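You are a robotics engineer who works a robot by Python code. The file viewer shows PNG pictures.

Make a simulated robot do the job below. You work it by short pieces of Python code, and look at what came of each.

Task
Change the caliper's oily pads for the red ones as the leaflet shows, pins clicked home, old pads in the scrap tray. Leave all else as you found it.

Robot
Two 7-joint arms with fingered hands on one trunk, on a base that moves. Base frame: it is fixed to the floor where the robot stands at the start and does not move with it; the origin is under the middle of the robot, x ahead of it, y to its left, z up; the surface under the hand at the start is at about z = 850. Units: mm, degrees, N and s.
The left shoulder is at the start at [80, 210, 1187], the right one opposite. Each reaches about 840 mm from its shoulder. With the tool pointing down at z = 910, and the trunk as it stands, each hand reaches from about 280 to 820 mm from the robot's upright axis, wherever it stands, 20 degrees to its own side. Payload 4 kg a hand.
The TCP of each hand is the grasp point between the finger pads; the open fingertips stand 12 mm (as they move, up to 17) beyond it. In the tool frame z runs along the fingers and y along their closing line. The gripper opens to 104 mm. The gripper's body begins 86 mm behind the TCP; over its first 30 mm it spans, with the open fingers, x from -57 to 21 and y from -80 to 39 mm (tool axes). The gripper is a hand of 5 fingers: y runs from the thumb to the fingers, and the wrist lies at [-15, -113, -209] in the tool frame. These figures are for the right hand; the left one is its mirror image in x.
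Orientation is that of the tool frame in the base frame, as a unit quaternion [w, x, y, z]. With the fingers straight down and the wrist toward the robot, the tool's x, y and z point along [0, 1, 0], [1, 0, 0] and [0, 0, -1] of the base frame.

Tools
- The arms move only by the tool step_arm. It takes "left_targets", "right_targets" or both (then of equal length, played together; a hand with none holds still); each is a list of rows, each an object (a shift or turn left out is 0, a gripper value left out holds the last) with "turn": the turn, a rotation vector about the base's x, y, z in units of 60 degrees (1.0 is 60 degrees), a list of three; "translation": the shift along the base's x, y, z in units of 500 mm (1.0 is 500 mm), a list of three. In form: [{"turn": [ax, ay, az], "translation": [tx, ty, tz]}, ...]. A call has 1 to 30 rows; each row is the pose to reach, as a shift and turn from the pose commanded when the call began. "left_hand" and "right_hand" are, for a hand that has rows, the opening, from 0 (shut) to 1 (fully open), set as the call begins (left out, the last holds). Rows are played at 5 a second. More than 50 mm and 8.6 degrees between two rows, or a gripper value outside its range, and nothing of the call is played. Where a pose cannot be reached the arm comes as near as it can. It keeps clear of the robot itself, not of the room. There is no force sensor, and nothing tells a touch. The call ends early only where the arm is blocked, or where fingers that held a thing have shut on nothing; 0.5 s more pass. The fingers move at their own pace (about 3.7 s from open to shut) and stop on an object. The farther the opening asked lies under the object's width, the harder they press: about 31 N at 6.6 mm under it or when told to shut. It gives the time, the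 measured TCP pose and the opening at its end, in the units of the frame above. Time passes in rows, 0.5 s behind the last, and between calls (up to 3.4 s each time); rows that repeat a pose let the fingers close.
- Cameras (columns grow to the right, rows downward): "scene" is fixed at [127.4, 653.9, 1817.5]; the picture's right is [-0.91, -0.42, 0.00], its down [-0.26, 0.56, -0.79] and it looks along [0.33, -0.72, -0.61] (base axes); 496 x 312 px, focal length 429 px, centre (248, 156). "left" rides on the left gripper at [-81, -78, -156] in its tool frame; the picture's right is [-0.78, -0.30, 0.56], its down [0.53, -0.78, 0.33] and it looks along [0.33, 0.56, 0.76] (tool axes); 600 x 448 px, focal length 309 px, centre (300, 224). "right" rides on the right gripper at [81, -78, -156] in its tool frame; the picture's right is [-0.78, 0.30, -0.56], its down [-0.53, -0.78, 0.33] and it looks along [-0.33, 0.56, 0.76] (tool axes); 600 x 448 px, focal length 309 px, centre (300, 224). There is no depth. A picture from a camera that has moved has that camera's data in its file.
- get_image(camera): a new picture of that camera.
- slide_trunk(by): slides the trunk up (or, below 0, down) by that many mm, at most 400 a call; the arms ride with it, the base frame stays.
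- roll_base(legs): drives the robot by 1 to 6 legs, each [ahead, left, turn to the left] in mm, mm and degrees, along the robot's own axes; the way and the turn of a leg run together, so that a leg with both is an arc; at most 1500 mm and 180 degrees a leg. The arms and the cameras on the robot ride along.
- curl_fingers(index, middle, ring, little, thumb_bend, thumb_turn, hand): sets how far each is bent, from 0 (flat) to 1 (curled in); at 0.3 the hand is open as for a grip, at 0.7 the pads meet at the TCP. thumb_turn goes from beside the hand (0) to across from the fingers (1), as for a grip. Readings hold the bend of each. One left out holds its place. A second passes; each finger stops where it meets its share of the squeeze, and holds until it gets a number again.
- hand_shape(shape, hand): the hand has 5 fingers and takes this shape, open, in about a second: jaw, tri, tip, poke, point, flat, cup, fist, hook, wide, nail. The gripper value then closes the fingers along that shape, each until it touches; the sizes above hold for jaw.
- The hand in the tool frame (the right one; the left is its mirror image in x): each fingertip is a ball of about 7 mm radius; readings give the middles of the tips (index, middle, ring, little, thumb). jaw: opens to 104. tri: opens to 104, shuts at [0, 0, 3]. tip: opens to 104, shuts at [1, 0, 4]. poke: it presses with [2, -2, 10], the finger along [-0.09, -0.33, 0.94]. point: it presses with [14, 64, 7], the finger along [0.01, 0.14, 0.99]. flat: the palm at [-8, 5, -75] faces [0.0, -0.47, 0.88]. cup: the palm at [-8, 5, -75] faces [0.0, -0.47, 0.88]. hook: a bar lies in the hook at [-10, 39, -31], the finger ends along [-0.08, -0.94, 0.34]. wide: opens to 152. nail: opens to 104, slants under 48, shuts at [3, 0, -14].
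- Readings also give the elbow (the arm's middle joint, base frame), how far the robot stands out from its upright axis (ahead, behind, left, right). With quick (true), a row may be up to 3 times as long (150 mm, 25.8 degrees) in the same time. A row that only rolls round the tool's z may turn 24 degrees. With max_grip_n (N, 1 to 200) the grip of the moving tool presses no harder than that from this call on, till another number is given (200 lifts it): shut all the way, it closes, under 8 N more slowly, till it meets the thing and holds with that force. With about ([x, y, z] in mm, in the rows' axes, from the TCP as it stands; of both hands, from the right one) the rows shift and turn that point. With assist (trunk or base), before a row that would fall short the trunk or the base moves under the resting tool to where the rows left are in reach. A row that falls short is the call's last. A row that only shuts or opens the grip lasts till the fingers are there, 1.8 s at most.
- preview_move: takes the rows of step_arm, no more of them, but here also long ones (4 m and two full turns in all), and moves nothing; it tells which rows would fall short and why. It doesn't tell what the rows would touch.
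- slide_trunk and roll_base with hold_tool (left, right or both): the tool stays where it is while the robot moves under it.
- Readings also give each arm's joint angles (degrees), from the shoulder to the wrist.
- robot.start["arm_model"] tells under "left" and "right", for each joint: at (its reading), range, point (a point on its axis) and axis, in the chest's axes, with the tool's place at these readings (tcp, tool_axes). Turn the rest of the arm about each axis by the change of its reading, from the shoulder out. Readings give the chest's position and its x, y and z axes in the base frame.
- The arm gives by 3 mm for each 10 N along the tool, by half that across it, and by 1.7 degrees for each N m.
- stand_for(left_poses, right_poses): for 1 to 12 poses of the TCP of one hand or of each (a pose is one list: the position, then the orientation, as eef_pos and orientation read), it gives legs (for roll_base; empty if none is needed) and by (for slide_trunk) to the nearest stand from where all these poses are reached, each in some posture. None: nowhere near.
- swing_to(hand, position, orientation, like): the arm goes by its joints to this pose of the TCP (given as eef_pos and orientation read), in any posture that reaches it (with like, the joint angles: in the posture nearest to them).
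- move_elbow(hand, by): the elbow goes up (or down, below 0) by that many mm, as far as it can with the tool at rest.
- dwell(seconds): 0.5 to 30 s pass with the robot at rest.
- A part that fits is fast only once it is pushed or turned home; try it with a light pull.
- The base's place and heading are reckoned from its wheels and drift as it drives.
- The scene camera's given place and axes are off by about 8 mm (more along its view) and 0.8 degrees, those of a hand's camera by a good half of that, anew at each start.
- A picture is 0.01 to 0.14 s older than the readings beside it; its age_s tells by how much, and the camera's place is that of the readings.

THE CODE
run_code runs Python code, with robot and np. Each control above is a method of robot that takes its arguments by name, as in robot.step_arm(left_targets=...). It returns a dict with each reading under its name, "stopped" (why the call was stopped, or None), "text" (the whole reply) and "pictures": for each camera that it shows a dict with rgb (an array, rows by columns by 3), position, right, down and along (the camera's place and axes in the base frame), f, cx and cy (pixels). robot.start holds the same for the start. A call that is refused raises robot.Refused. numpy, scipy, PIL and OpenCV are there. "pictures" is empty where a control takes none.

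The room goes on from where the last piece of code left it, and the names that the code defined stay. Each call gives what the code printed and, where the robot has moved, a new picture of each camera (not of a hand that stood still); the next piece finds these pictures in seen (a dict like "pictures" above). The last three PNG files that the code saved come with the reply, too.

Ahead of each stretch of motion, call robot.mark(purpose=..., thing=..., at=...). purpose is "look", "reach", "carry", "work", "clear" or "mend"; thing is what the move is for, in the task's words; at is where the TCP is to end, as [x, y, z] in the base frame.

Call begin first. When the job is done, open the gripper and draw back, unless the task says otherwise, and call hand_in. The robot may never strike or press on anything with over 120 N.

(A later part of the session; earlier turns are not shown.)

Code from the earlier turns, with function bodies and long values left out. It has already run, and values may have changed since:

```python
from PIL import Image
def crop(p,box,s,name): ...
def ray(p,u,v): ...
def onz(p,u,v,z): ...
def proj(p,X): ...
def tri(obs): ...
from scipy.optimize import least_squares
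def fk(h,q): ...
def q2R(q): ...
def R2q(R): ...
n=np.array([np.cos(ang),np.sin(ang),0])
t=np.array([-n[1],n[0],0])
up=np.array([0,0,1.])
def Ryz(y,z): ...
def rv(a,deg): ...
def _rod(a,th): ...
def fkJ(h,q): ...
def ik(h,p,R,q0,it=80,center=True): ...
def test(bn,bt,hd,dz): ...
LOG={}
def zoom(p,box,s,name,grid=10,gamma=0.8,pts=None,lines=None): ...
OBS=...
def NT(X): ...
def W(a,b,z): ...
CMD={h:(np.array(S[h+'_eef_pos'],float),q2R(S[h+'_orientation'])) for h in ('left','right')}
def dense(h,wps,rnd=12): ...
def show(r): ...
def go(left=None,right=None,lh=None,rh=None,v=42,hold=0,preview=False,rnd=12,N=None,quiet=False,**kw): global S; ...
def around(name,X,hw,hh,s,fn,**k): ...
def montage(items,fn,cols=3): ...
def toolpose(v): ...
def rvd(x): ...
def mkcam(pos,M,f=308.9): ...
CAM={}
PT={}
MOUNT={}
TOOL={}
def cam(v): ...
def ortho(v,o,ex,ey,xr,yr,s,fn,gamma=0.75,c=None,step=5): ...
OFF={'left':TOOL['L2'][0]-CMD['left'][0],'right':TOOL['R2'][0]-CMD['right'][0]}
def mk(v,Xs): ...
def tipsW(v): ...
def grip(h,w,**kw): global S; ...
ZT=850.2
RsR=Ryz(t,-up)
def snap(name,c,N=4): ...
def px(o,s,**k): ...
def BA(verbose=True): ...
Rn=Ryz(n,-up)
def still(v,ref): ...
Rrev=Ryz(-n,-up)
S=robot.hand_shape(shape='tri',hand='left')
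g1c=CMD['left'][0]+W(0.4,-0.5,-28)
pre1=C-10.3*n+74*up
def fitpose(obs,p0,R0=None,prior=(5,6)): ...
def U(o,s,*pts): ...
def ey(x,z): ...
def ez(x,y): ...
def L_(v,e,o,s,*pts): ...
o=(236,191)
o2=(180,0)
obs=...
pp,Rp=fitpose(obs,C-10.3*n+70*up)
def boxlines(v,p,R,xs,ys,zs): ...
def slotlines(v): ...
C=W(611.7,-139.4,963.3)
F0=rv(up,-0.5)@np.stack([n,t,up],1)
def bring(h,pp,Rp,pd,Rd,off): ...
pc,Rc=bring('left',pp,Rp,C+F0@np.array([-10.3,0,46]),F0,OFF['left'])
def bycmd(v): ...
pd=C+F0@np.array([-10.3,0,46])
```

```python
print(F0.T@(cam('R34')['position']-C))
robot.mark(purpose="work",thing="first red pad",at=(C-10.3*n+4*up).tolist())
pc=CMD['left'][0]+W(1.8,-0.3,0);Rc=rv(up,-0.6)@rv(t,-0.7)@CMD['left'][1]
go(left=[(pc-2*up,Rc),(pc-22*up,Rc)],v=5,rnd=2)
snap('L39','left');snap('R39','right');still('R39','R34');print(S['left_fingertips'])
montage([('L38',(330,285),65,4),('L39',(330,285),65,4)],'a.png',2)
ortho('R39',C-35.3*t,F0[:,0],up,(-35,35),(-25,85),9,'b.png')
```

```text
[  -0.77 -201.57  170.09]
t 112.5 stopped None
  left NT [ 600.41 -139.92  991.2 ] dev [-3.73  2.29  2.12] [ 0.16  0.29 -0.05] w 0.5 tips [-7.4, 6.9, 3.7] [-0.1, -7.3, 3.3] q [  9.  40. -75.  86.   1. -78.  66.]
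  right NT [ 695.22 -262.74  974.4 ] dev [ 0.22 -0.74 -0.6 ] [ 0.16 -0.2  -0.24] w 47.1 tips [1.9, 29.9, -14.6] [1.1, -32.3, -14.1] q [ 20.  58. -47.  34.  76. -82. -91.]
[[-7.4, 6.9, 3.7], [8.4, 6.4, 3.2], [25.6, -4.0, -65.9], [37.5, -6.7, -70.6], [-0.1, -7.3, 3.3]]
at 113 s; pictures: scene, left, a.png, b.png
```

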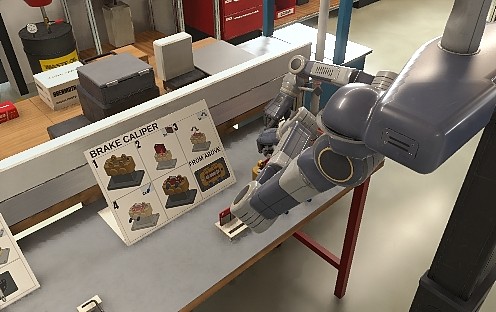

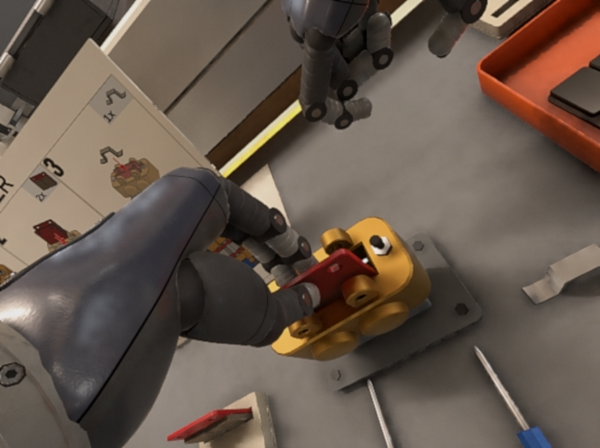

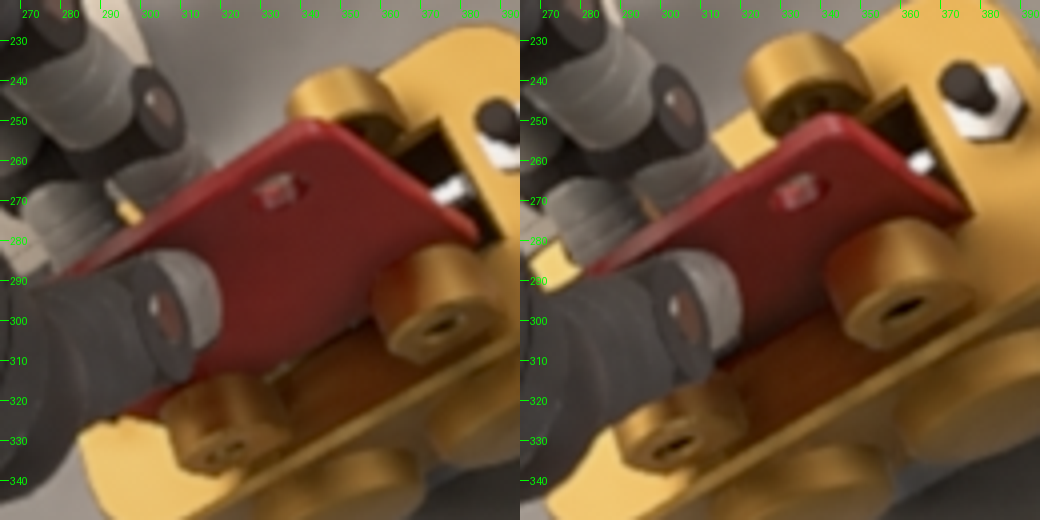

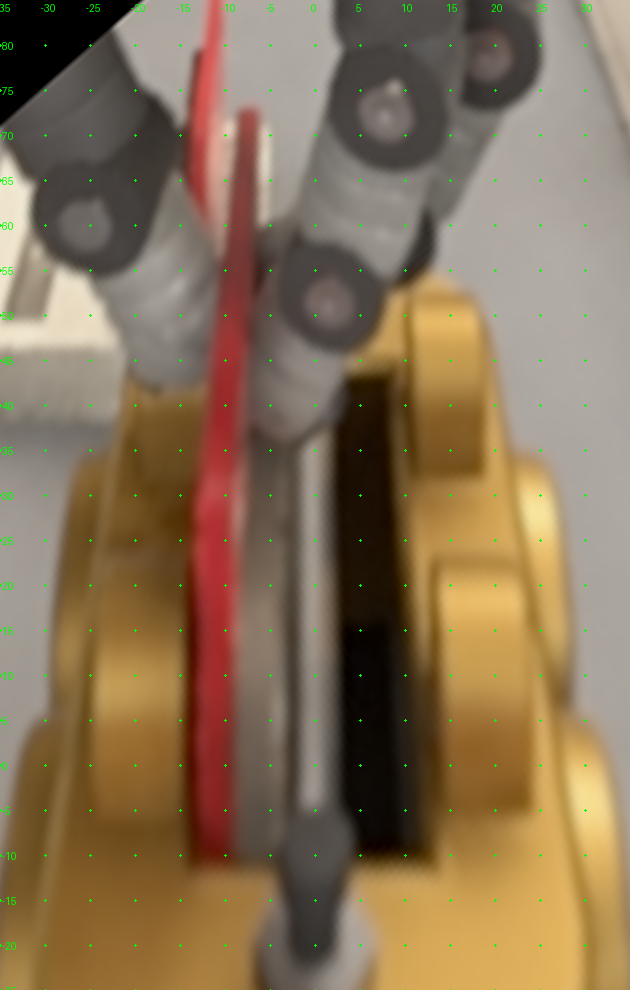

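```python
go(left=[(CMD['left'][0]-24*up,None)],v=8)
snap('L40','left');snap('R40','right');still('R40','R34')
robot.mark(purpose="clear",thing="first red pad",at=(C-10*n+50*up).tolist())
grip('left',13)
g2=W(585.8,60,911.8)
robot.mark(purpose="reach",thing="second red pad",at=g2.tolist())
OFF['left']=W(-2.2,2.0,1.5)
go(left=[(CMD['left'][0]+45*up,None),(g2+85*up-30*t-OFF['left'],Rn),(g2+26*up-OFF['left'],Rn)],v=36,rnd=22)
snap('L41','left');snap('R41','right');still('R41','R34');print(S['left_fingertips'],NT(toolpose('L41')[0]-CMD['left'][0]))
ortho('L41',W(585.8,60,914.2),-t,n,(-60,60),(-50,40),8,'a.png')
ortho('R41',C-35.3*t,F0[:,0],up,(-35,35),(-25,65),9,'b.png')
```

```text
t 113.8 stopped None
  left NT [ 602.26 -140.43  967.9 ] dev [-1.87  1.79  2.82] [ 0.23  0.39 -0.11] w 0.5 tips [-7.4, 6.9, 3.7] [-0.1, -7.3, 3.3] q [  9.  38. -75.  83.  -1. -74.  67.]
  right NT [ 694.96 -262.63  974.4 ] dev [-0.04 -0.63 -0.6 ] [ 0.16 -0.2  -0.24] w 47.1 tips [1.9, 29.9, -14.6] [1.1, -32.3, -14.1] q [ 20.  58. -47.  34.  76. -82. -91.]
t 115.3 stopped None
  left NT [ 602.8  -140.42  968.3 ] dev [-1.33  1.8   3.22] [ 0.16  0.29 -0.21] w 13.3 tips [-7.9, 14.2, 4.2] [-0.2, -13.3, 2.6] q [  9.  38. -75.  83.  -1. -74.  67.]
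  right NT [ 695.18 -262.64  974.3 ] dev [ 0.18 -0.64 -0.7 ] [ 0.16 -0.2  -0.24] w 47.1 tips [1.9, 29.9, -14.6] [1.1, -32.3, -14.1] q [ 20.  58. -47.  34.  76. -82. -91.]
t 117.8 stopped None
  left NT [583.56  61.   935.5 ] dev [-4.44  3.   -0.8 ] [ 0.06  0.1  -0.21] w 13.7 tips [-7.9, 14.2, 4.2] [0.0, -15.6, 3.5] q [ 64.  29. -95.  96.   6. -63.  38.]
  right NT [ 695.13 -262.01  974.6 ] dev [ 0.13 -0.01 -0.4 ] [ 0.16 -0.2  -0.24] w 47.1 tips [1.9, 29.9, -14.6] [1.1, -32.3, -14.1] q [ 20.  58. -47.  33.  76. -82. -91.]
[[-7.9, 14.2, 4.2], [9.5, 13.5, 2.3], [25.6, -7.0, -55.9], [35.6, -8.2, -62.4], [0.0, -15.6, 3.5]] [-3.15  2.44 -0.37]
at 118 s; pictures: scene, left, a.png, b.png
```

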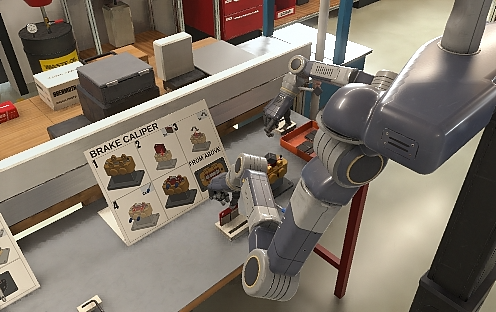

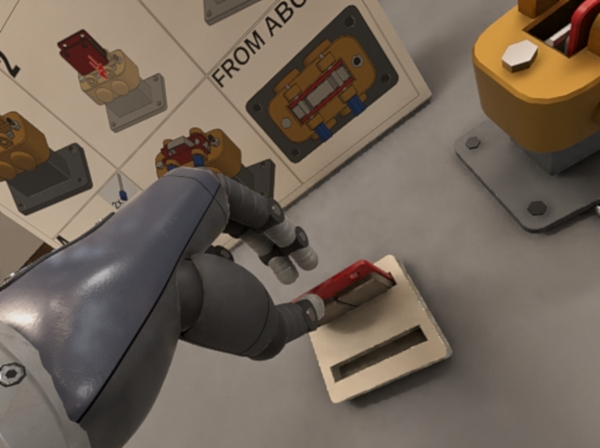

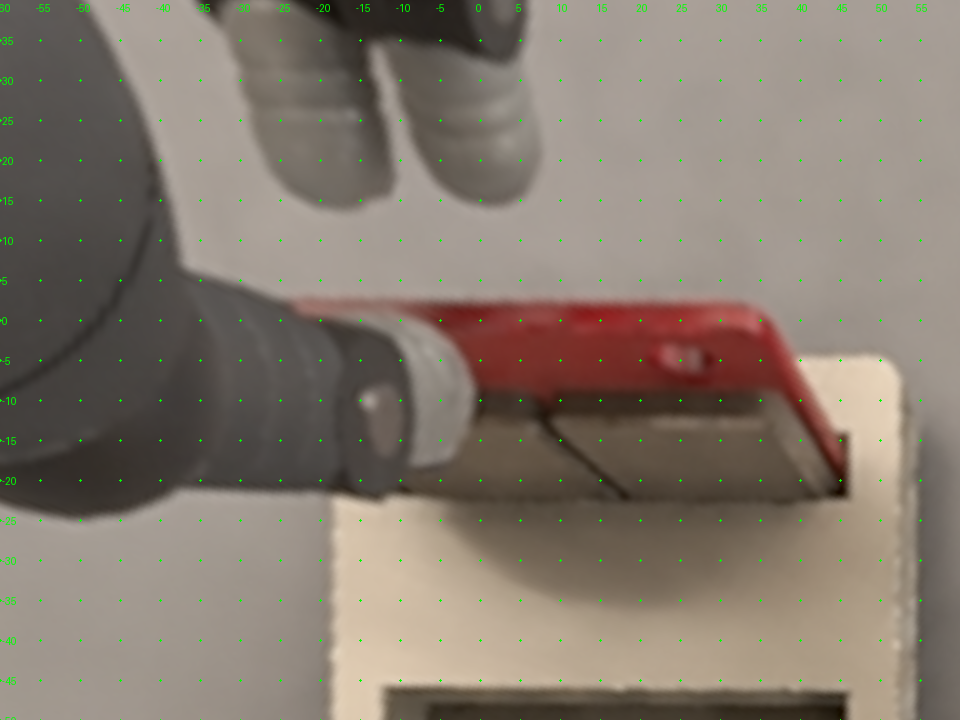

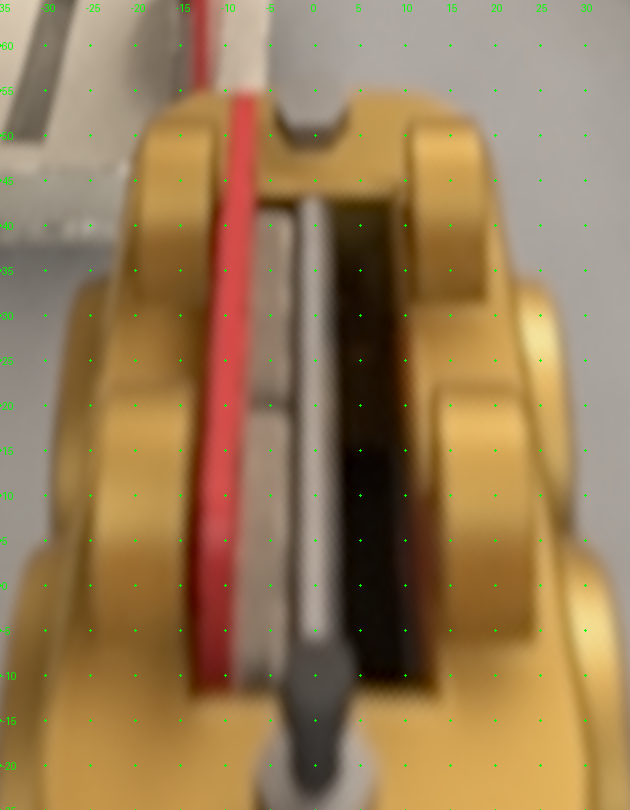

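```python
g2c=CMD['left'][0]+W(1.5,-0.4,-24.8)
go(left=[(g2c,None)],v=12,quiet=True)
grip('left',0,max_grip_n=13)
snap('L42','left');print(S['left_fingertips'])
robot.mark(purpose="carry",thing="second red pad",at=(C+10.3*n+12*up).tolist())
go(left=[(g2c+20*up,None)],v=9,quiet=True)
snap('L43','left');print(S['left_fingertips'])
OFF['left']=W(-2.0,2.2,1.8)
if abs(S['left_fingertips'][0][1]-7)<2.5:
    go(left=[(g2c+110*up,None),(C+10*n+80*up+70*t-OFF['left'],None),(C+10.3*n+74*up-OFF['left'],None)],v=30,rnd=30)
snap('L44','left');snap('R44','right');still('R44','R34');bycmd('L44');print(S['left_fingertips'])
around('L44',C+10*up,110,95,6,'a.png',pts=mk('L44',list(PT.values())))
ortho('R44',C-35.3*t,F0[:,0],up,(-35,35),(-25,115),9,'b.png')
```

```text
t 120.2 stopped None
  left NT [587.67  61.57 912.5 ] dev [-1.83  3.97  1.  ] [ 0.25 -0.03 -0.11] w 1.4 tips [-8.7, 7.3, 3.5] [-0.3, -7.6, 2.0] q [ 64.  27. -96.  92.   5. -59.  39.]
  right NT [ 695.17 -262.11  974.6 ] dev [ 0.17 -0.11 -0.4 ] [ 0.16 -0.2  -0.24] w 47.1 tips [1.9, 29.9, -14.6] [1.1, -32.3, -14.1] q [ 20.  58. -47.  33.  76. -82. -91.]
[[-8.7, 7.3, 3.5], [9.4, 6.4, 3.5], [24.9, -6.3, -61.0], [36.0, -7.3, -66.6], [-0.3, -7.6, 2.0]]
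[[-8.7, 7.3, 3.5], [9.4, 6.4, 3.5], [24.6, -4.8, -64.4], [37.0, -6.4, -71.3], [-0.3, -7.6, 2.0]]
t 124.5 stopped None
  left NT [ 619.87 -140.36 1038.7 ] dev [-4.13  1.24  3.2 ] [ 0.25 -0.03 -0.11] w 1.3 tips [-8.7, 7.3, 3.5] [-0.3, -7.6, 2.0] q [  5.  49. -69.  84.  12. -86.  64.]
  right NT [ 694.92 -262.54  974.5 ] dev [-0.08 -0.54 -0.5 ] [ 0.16 -0.2  -0.24] w 47.1 tips [1.9, 29.9, -14.6] [1.1, -32.3, -14.1] q [ 20.  58. -47.  34.  76. -82. -91.]
[[-8.7, 7.3, 3.5], [9.4, 6.4, 3.5], [24.6, -4.8, -64.4], [37.0, -6.4, -71.3], [-0.3, -7.6, 2.0]]
a.png origin (np.int64(242), np.int64(215)) scale 6
at 125 s; pictures: scene, left, a.png, b.png
```

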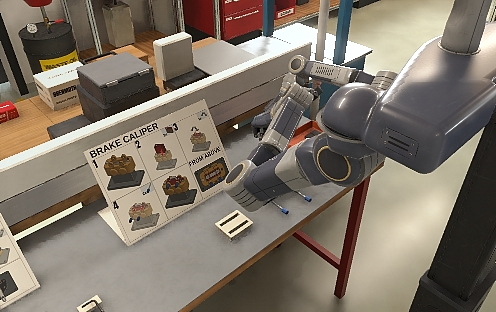

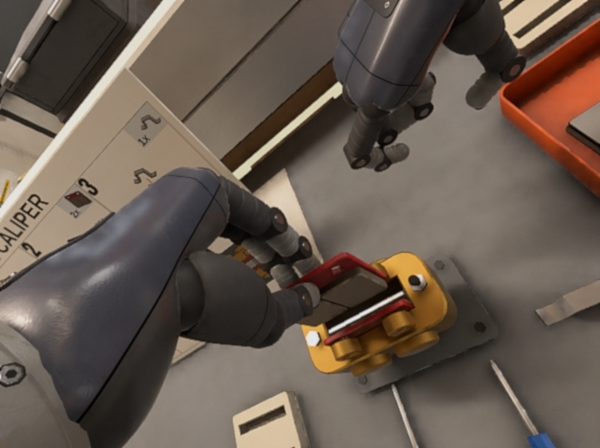

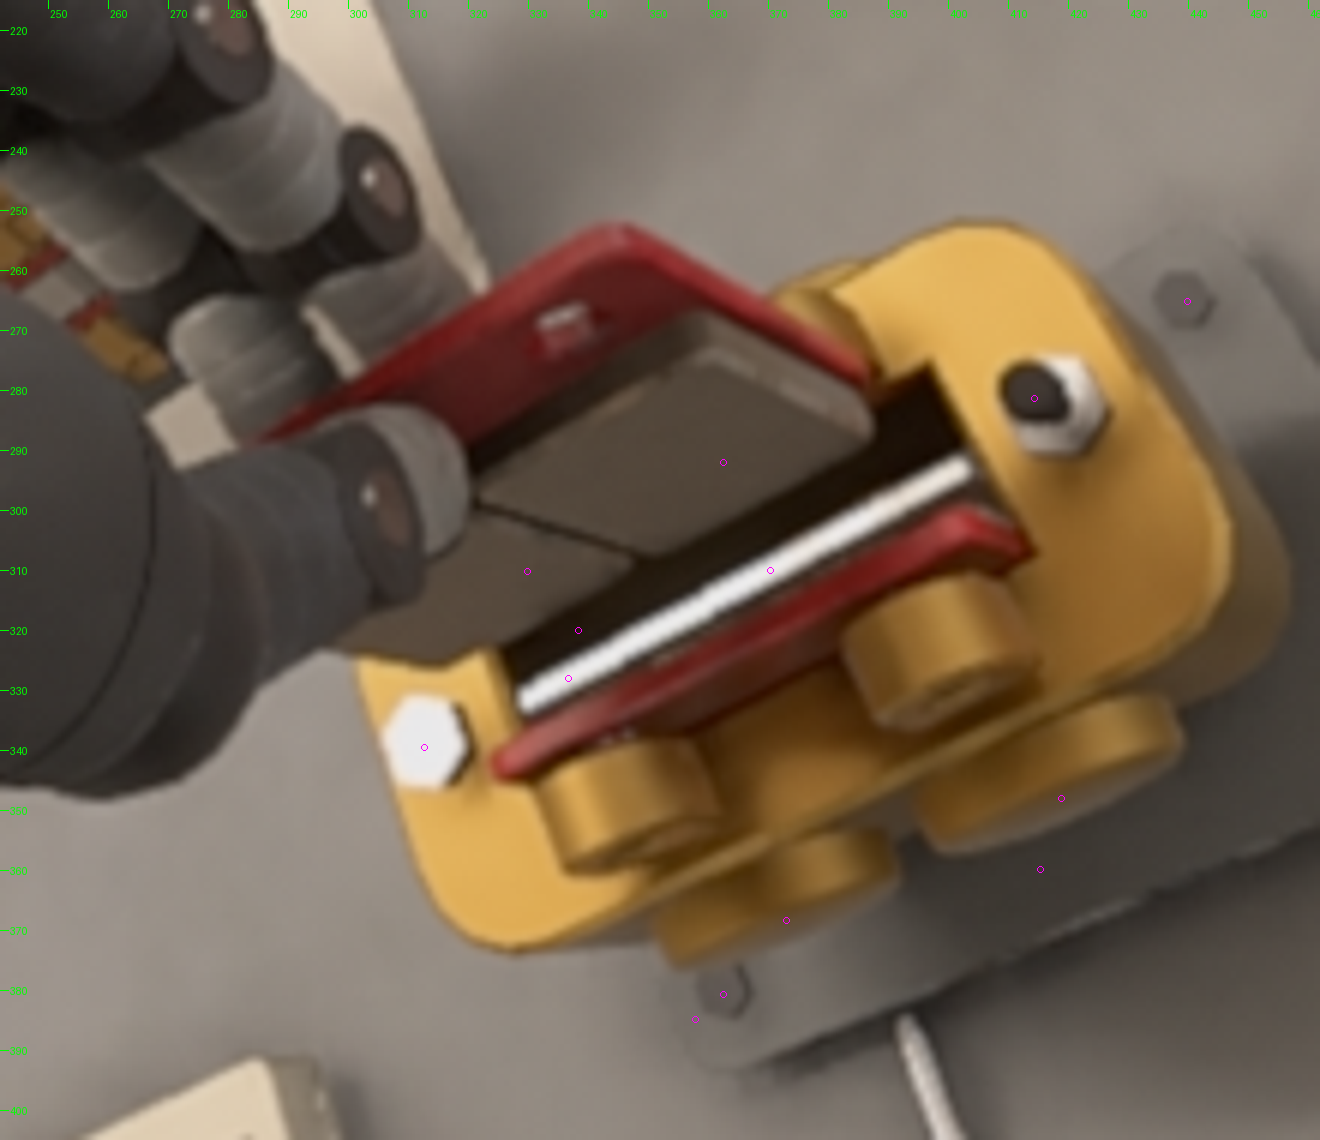

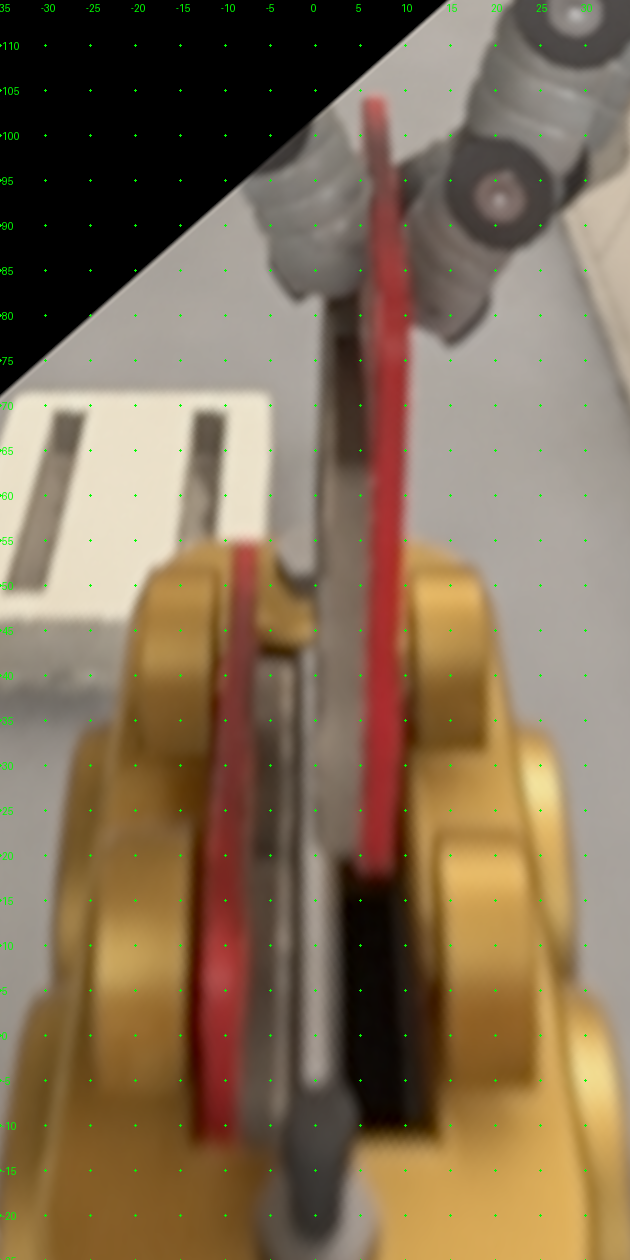

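```python
OBS['L44']=px((242,215),6,nip=(1030,392),hex=(422,740),bFR=(1180,298),bNL=(719,989))
BA(False);[still(v,'R34') for v in ('R44','R41')];print(NT(TOOL['L44'][0]-CMD['left'][0]),{k:NT(PT[k]) for k in ('hex','nip','hL','hR')})
o=(242,215)
def E(x,z): return tuple(mk('R44',C-35.3*t+x*F0[:,0]+z*up))
obs=L_('L44',ey(2,8.5),o,6,(270,430),(590,232))+L_('L44',ey(-7.4,-51.5),o,6,(500,645),(850,447))+L_('L44',ez(2,-35.3),o,6,(660,239),(850,350))+L_('L44',ez(-7.4,32.5),o,6,(380,659))+L_('L44',ez(-7.4,0),o,6,(490,509),(630,556))
obs+=[('R44',*ez(0,-35.3),E(8.6,72)),('R44',*ez(0,-35.3),E(6.8,22)),('R44',(0,-34.3,-50.3),None,E(6.7,18)),('R44',(0,34.2,7.4),None,E(6.5,104))]
pp,Rp=fitpose(obs,C+9*n+69*up)
OFF['left']=TOOL['L44'][0]-CMD['left'][0]
pd=C+F0@np.array([10.0,0,47])
pc,Rc=bring('left',pp,Rp,pd,F0,OFF['left'])
go(left=[(pc+12*up,Rc),(pc,Rc)],v=10,rnd=5)
snap('L45','left');snap('R45','right');still('R45','R34');bycmd('L45')
around('L45',C+10*up,80,70,7,'a.png',lines=boxlines('L45',pd,F0,(-2,2),(-35.3,35.3),(-51.5,8.5))+slotlines('L45'),pts=mk('L45',[PT['nip'],PT['hex']]))
ortho('R45',C-35.3*t,F0[:,0],up,(-35,35),(-25,105),9,'b.png')
```

```text
cost 69.5350533227388 mounts [0.15 2.36 2.22 0.22 0.28 0.68] [ 3.88 -0.98 -3.66 -0.31  0.01  0.23] off [-1.8   1.63  1.57] [-1.48  2.06  2.03]
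[-2.74  1.71  2.13] {'hex': array([612.31, -90.76, 958.57]), 'nip': array([ 611.33, -188.17,  967.95]), 'hL': array([ 568.04, -116.24,  963.39]), 'hR': array([ 567.43, -161.93,  963.29])}
pos rel C [ 9.14 -0.74 69.02] rot [-0.51  1.69 -0.83] sd [0.15 0.27 0.27 0.42 0.23 0.22] res [-0.2 -0.  -1.   0.8 -0.9 -0.6  0.9  0.9  0.1  0.3 -0.3  0.8 -0.7 -0.5
  0.7]
t 125.6 stopped None
  left NT [ 621.   -137.92 1016.4 ] dev [-3.71  2.99  2.91] [ 0.31  0.21 -0.21] w 1.3 tips [-8.7, 7.3, 3.5] [-0.3, -7.6, 2.0] q [  5.  47. -70.  82.   8. -83.  66.]
  right NT [ 694.92 -262.54  974.5 ] dev [-0.08 -0.54 -0.5 ] [ 0.16 -0.2  -0.24] w 47.1 tips [1.9, 29.9, -14.6] [1.1, -32.3, -14.1] q [ 20.  58. -47.  34.  76. -82. -91.]
a.png origin (np.int64(261), np.int64(237)) scale 7
at 126 s; pictures: scene, left, a.png, b.png
```

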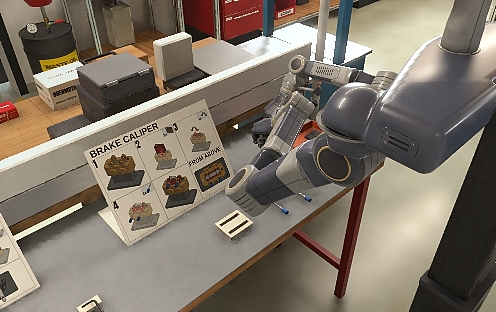

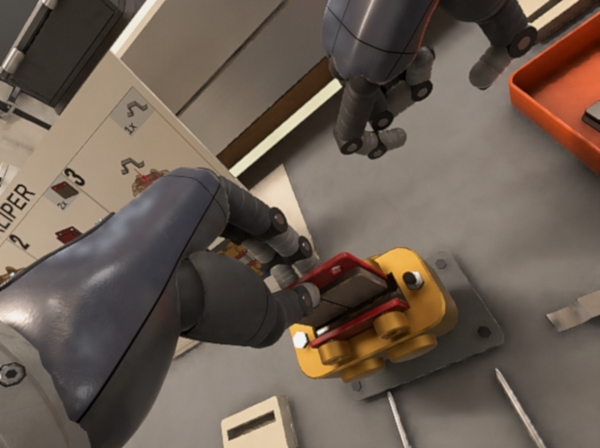

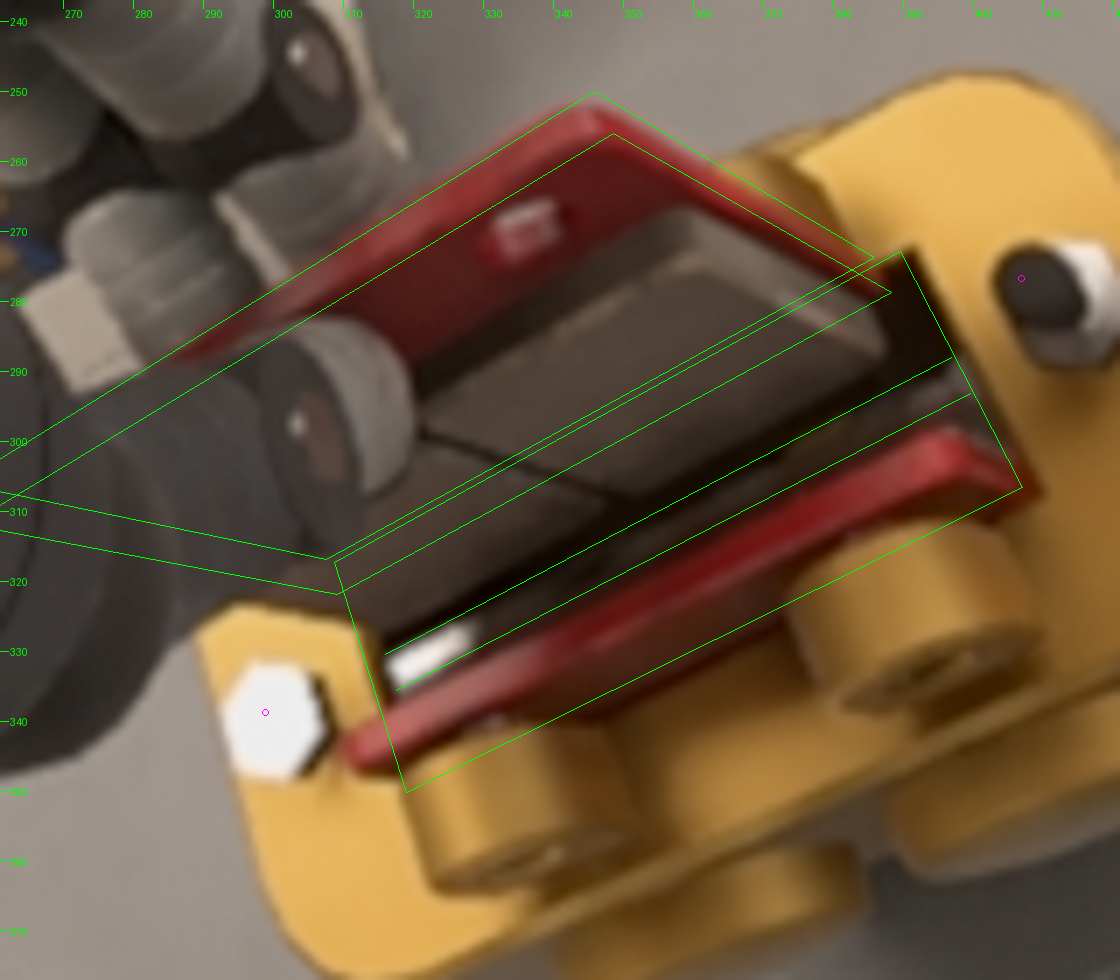

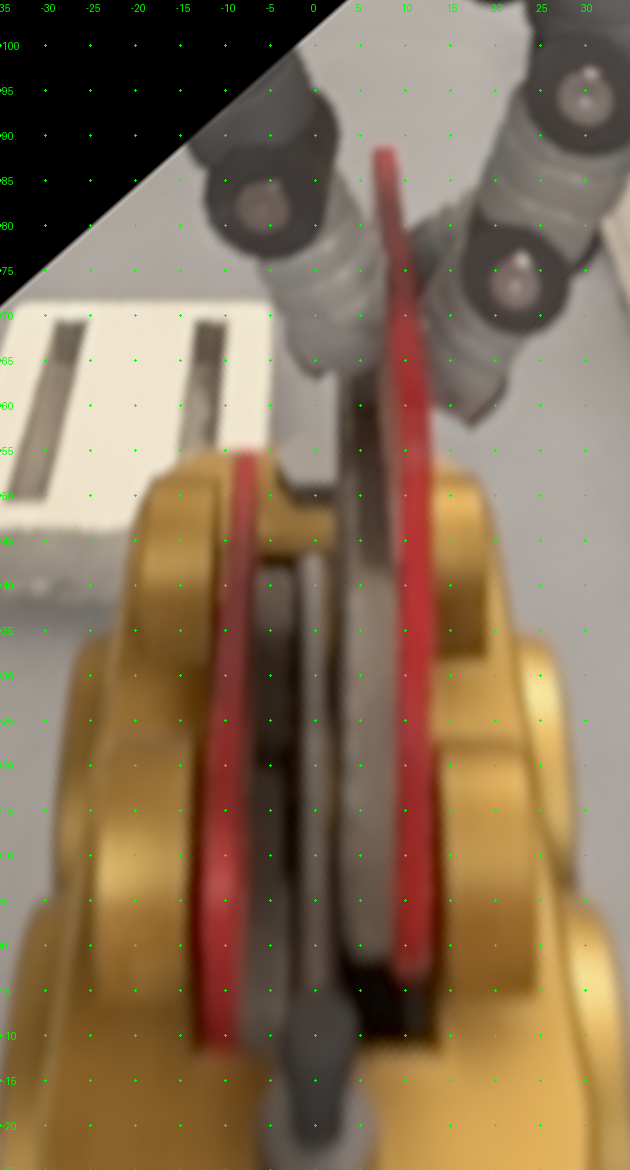

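```python
robot.mark(purpose="work",thing="second red pad",at=(C+10.3*n+12*up).tolist())
pc=CMD['left'][0]+W(-0.6,-1.1,0)
go(left=[(pc-2*up,None),(pc-20*up,None)],v=5,rnd=2)
snap('L46','left');snap('R46','right');still('R46','R34');print(S['left_fingertips'])
montage([('L45',(330,285),65,4),('L46',(330,285),65,4)],'a.png',2)
ortho('R46',C-35.3*t,F0[:,0],up,(-35,35),(-25,85),9,'b.png')
```

```text
t 127.2 stopped None
  left NT [ 622.61 -139.4   995.7 ] dev [-1.49  2.61  2.21] [ 0.31  0.21 -0.12] w 1.4 tips [-9.0, 5.2, 3.1] [1.1, -7.5, 3.4] q [  5.  45. -71.  80.   7. -80.  66.]
  right NT [ 694.92 -262.54  974.5 ] dev [-0.08 -0.54 -0.5 ] [ 0.16 -0.2  -0.24] w 47.1 tips [1.9, 29.9, -14.6] [1.1, -32.3, -14.1] q [ 20.  58. -47.  34.  76. -82. -91.]
[[-9.0, 5.2, 3.1], [9.4, 6.4, 3.5], [25.3, -4.2, -64.8], [37.0, -6.4, -71.3], [1.1, -7.5, 3.4]]
at 127 s; pictures: scene, left, a.png, b.png
```

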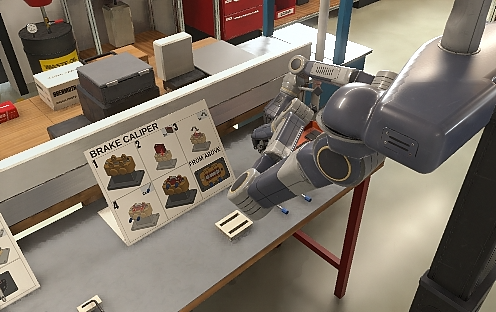

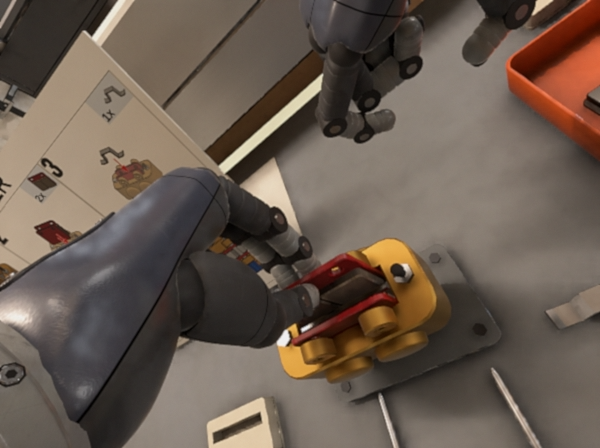

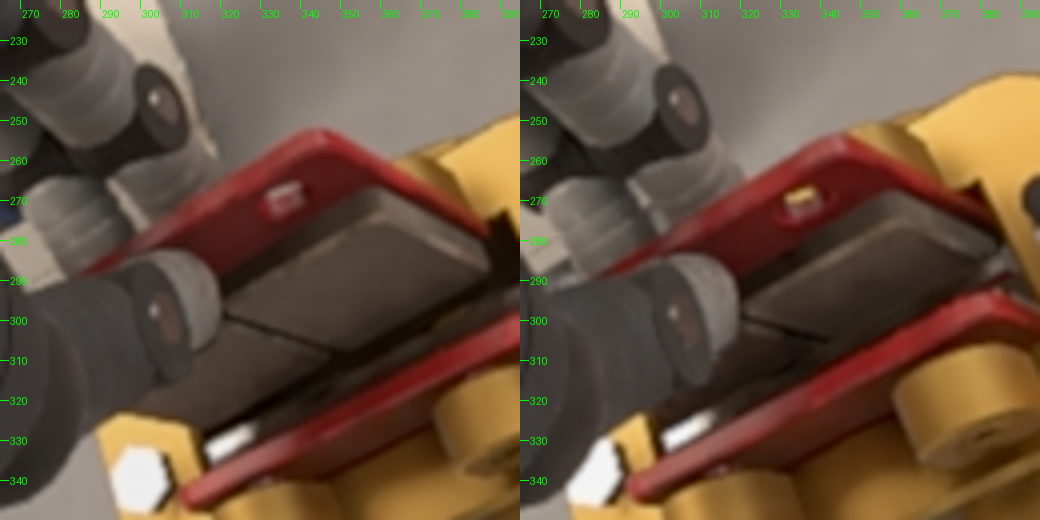

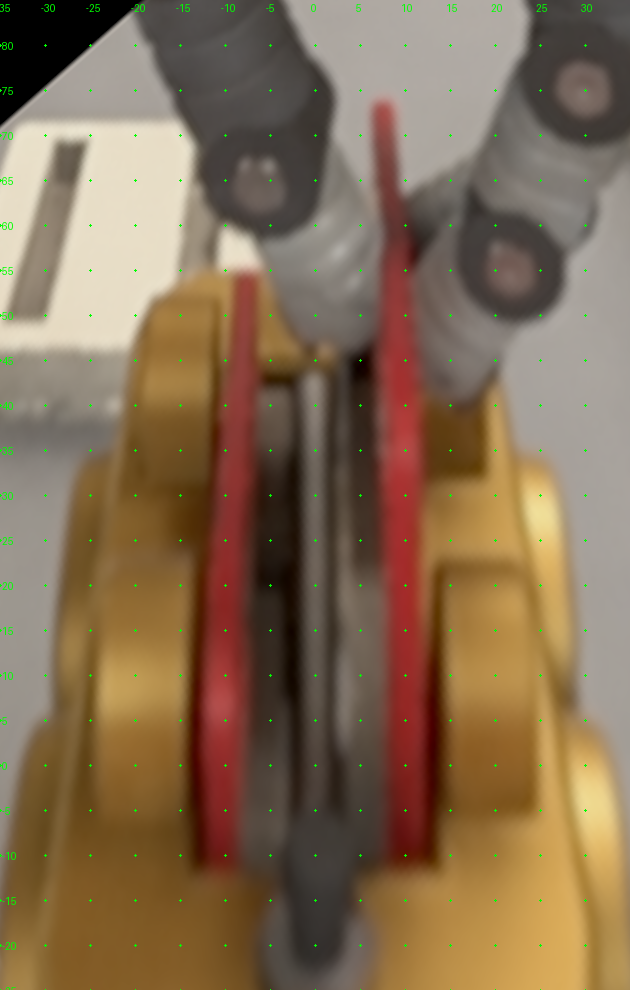

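```python
go(left=[(CMD['left'][0]-20.5*up+0.4*t,None)],v=8)
robot.mark(purpose="clear",thing="second red pad",at=W(640,0,1000).tolist())
grip('left',9)
snap('L47','left');snap('R47','right');still('R47','R34');print(S['left_fingertips'])
ortho('R47',C-35.3*t,F0[:,0],up,(-35,35),(-25,85),9,'b.png')
M=Image.new('RGB',(1600,960))
for k,v in enumerate(('R34','L37','R16','R20')): M.paste(ortho(v,W(565,-281,ZT+27),-t,n,(-50,50),(-30,30),8,None),((k%2)*800,(k//2)*480))
M.save('a.png')
```

```text
t 128.4 stopped None
  left NT [ 621.15 -138.28  974.8 ] dev [-2.95  3.33  1.81] [ 0.16  0.18 -0.21] w 1.8 tips [-9.0, 5.2, 3.1] [1.4, -7.7, 3.0] q [  5.  44. -73.  78.   6. -77.  68.]
  right NT [ 695.77 -262.5   975.4 ] dev [ 0.77 -0.5   0.4 ] [ 0.16 -0.2  -0.24] w 47.1 tips [1.9, 29.9, -14.6] [1.1, -32.3, -14.1] q [ 20.  58. -47.  34.  76. -82. -91.]
t 129.7 stopped None
  left NT [ 620.91 -138.72  975.  ] dev [-3.2   2.89  2.01] [ 0.16  0.18 -0.21] w 7.7 tips [-8.8, 10.3, 3.7] [-1.5, -9.7, 3.3] q [  5.  44. -73.  78.   6. -77.  68.]
  right NT [ 695.76 -262.72  975.4 ] dev [ 0.76 -0.72  0.4 ] [ 0.16 -0.2  -0.24] w 47.1 tips [1.9, 29.9, -14.6] [1.1, -32.3, -14.1] q [ 20.  58. -47.  34.  76. -82. -91.]
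[[-8.8, 10.3, 3.7], [9.0, 10.0, 3.2], [25.3, -4.2, -64.8], [37.0, -6.4, -71.3], [-1.5, -9.7, 3.3]]
at 130 s; pictures: scene, left, b.png, a.png
```

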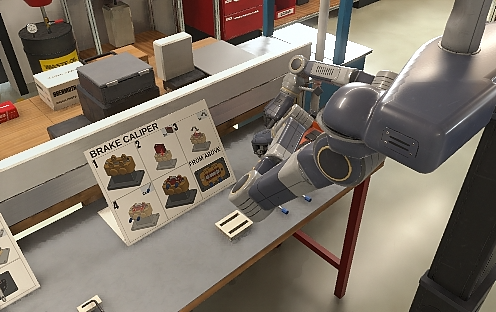

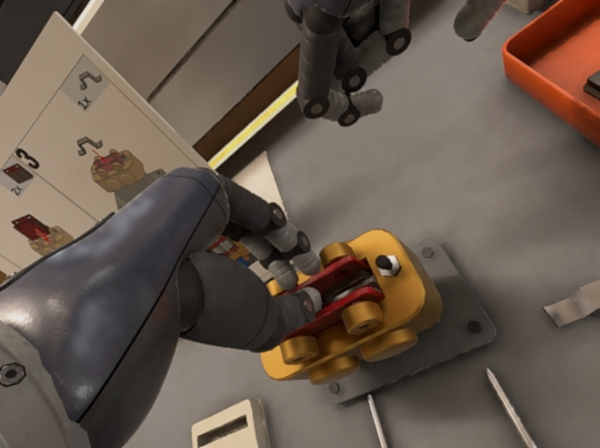

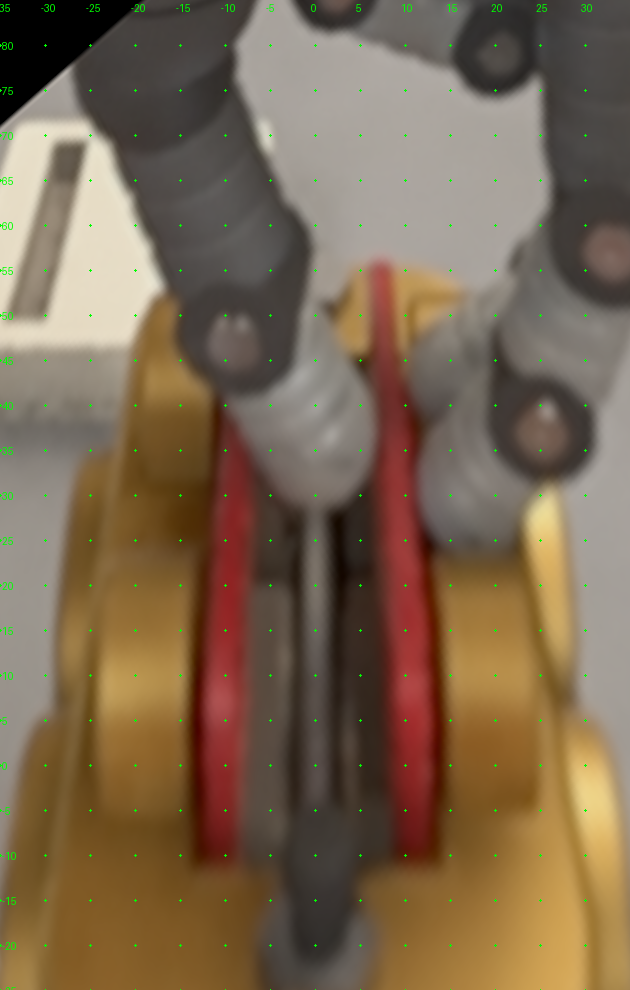

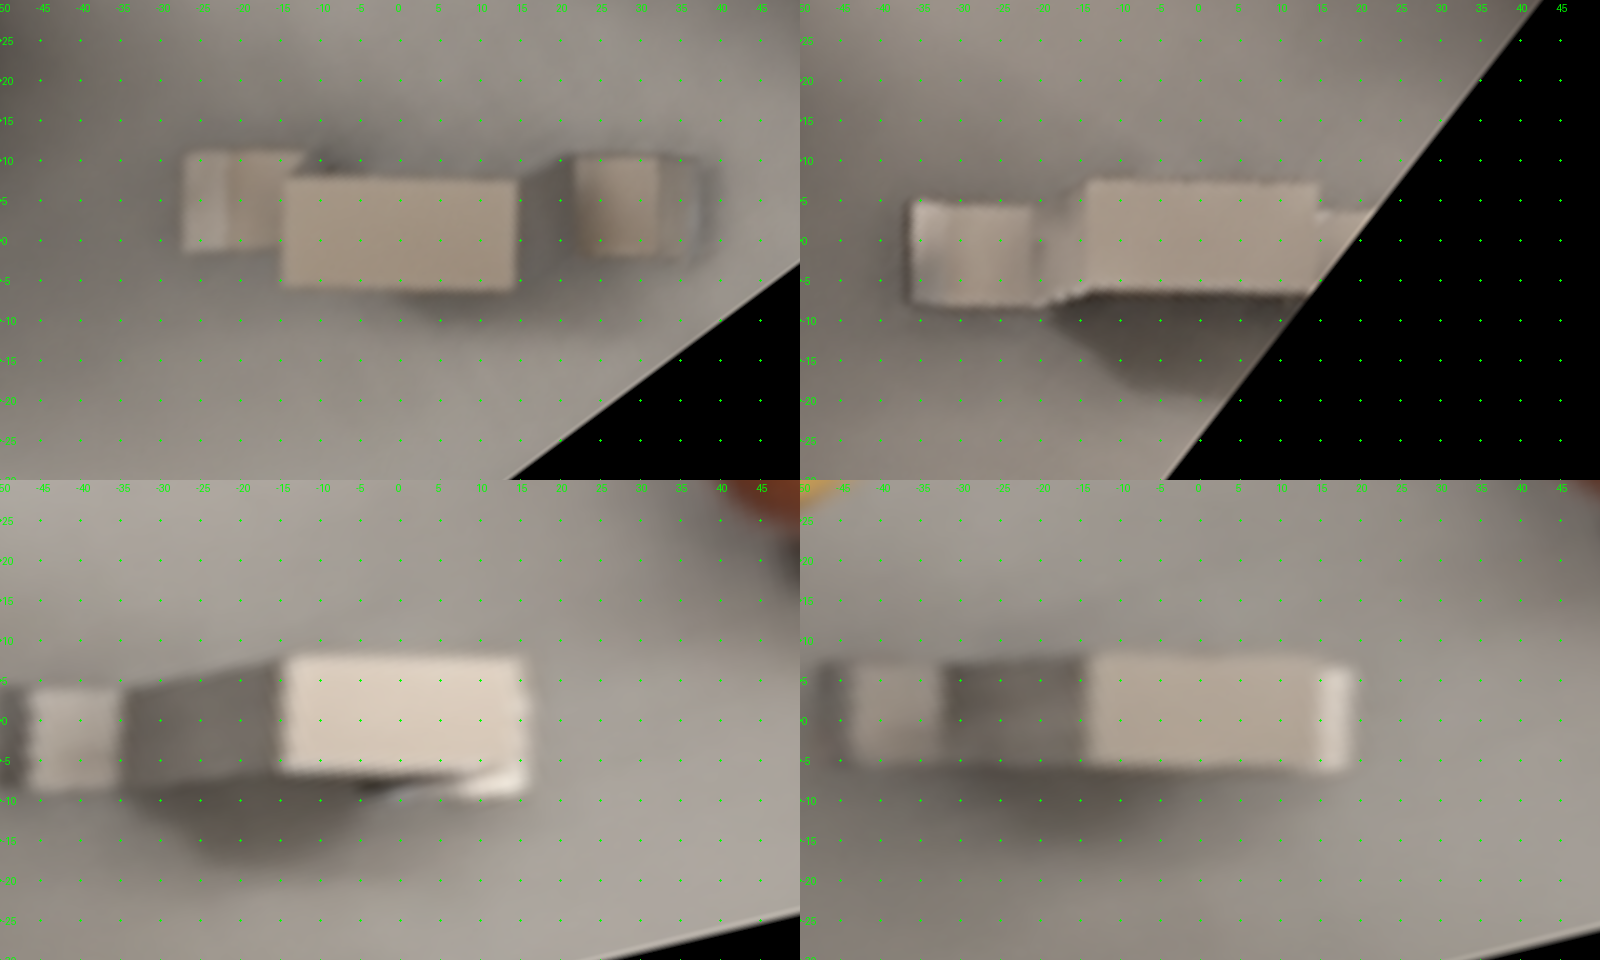

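```python
waitL2=W(635,0,1000)
gS2=W(565.8,-281.2,876.5);RS2=rv(up,-0.6)@RsR
robot.mark(purpose="reach",thing="spring",at=gS2.tolist())
S=robot.hand_shape(shape='tip',hand='right')
OFF['right']=W(-0.8,-1.0,0.3)
go(left=[(CMD['left'][0]+50*up,None),(waitL2,Ryz(-t,-up))],right=[(gS2+60*up-OFF['right'],RS2),(gS2+24*up-OFF['right'],RS2)],rh=42,v=40,rnd=15)
snap('L48','left');snap('R48','right');print(S['right_fingertips'],NT(toolpose('R48')[0]-CMD['right'][0]))
ortho('R48',W(565.8,-281.2,ZT+27),-t,n,(-50,50),(-30,30),8,'a.png')
around('L48',C-20*n-25*up,110,90,6,'b.png',pts=mk('L48',[PT[k] for k in ('hex','nip','bNL','bNR','bFL')]))
```

```text
t 134.5 stopped None
  left NT [ 632.49    5.53 1002.9 ] dev [-2.51  5.53  2.9 ] [-0.25  0.07 -0.24] w 10.4 tips [-8.8, 11.9, 3.8] [0.4, -12.1, 2.9] q [ 33.  59. -75.  62.  90. -73. -71.]
  right NT [ 566.26 -279.3   900.3 ] dev [-0.34  0.9   0.1 ] [ 0.07 -0.34 -0.  ] w 41.7 tips [0.5, 28.1, 4.3] [-0.1, -28.8, 4.2] q [ 45.  33. -56.  66.  64. -83. -89.]
[[0.5, 28.1, 4.3], [-8.8, -3.3, -47.3], [-25.9, -7.0, -55.1], [-37.0, -7.9, -62.0], [-0.1, -28.8, 4.2]] [-0.77  0.87 -0.08]
b.png origin (np.int64(216), np.int64(58)) scale 6
at 135 s; pictures: scene, right, left, a.png, b.png
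```

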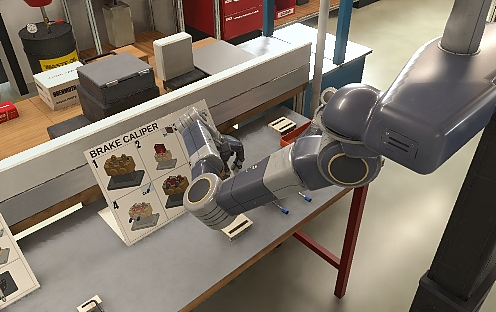

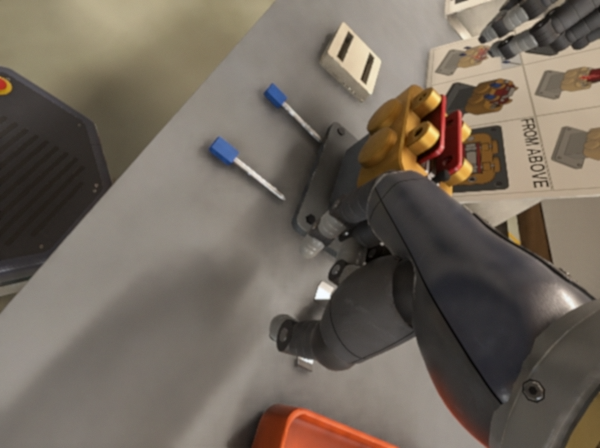

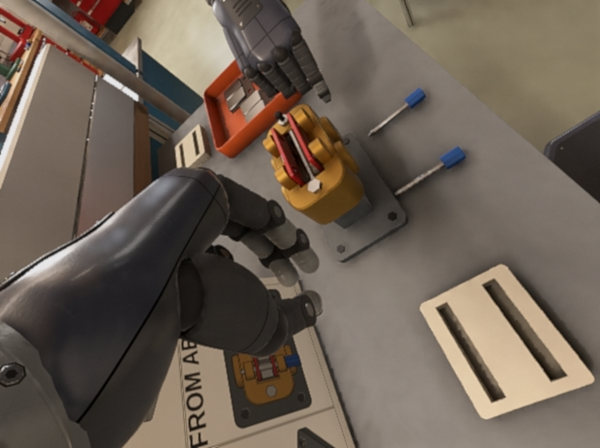

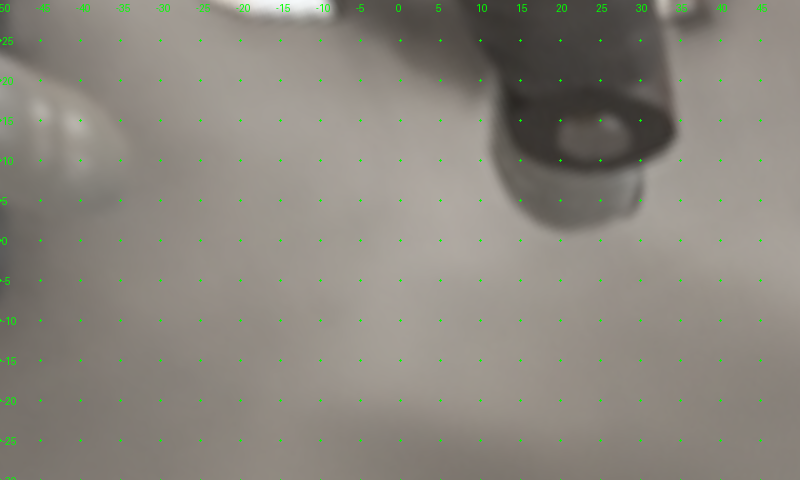

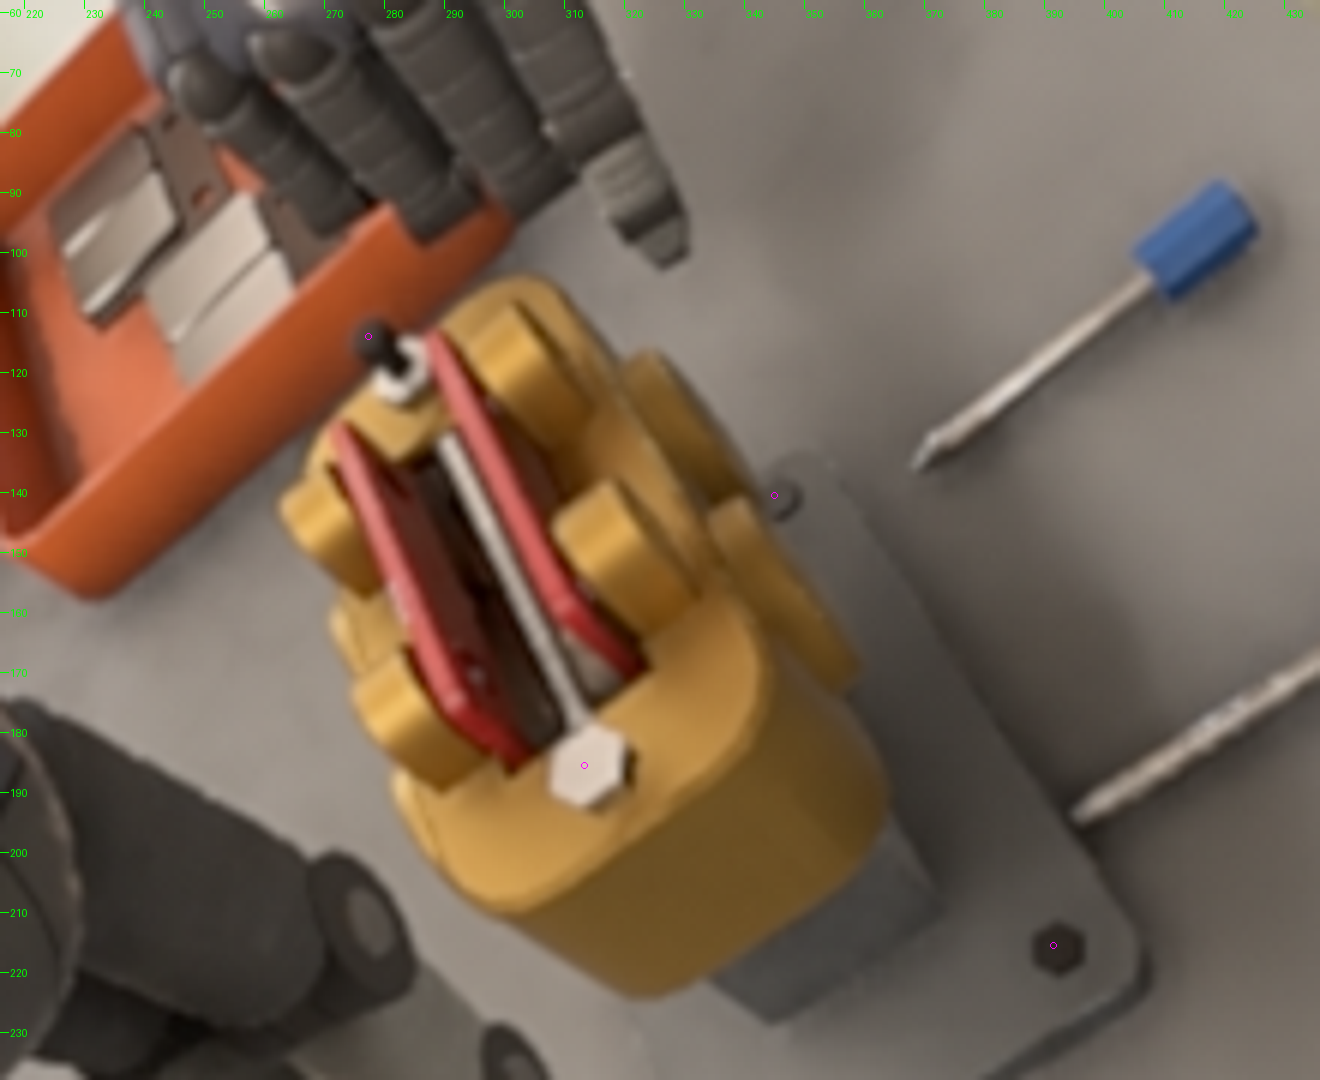

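```python
snap('R49','right');snap('L49','left');snap('S49','scene',1)
zoom(LOG['R49'],(260,240,380,390),7,'a.png',gamma=0.6)
M=Image.new('RGB',(840,1120))
M.paste(ortho('R49',W(610,-281.2,ZT+2),-t,n,(-60,60),(-40,40),7,None),(0,0));M.paste(ortho('R49',W(610,-281.2,ZT+27),-t,n,(-60,60),(-40,40),7,None),(0,560));M.save('b.png')
zoom(LOG['L49'],(240,70,350,170),8,'c.png',pts=mk('L49',[W(610,-281+a,z) for a,z in ((-35,ZT+4),(-14,ZT+27),(14,ZT+27),(35,ZT+4))]))
```

```text
at 135 s; pictures: a.png, b.png, c.png
```

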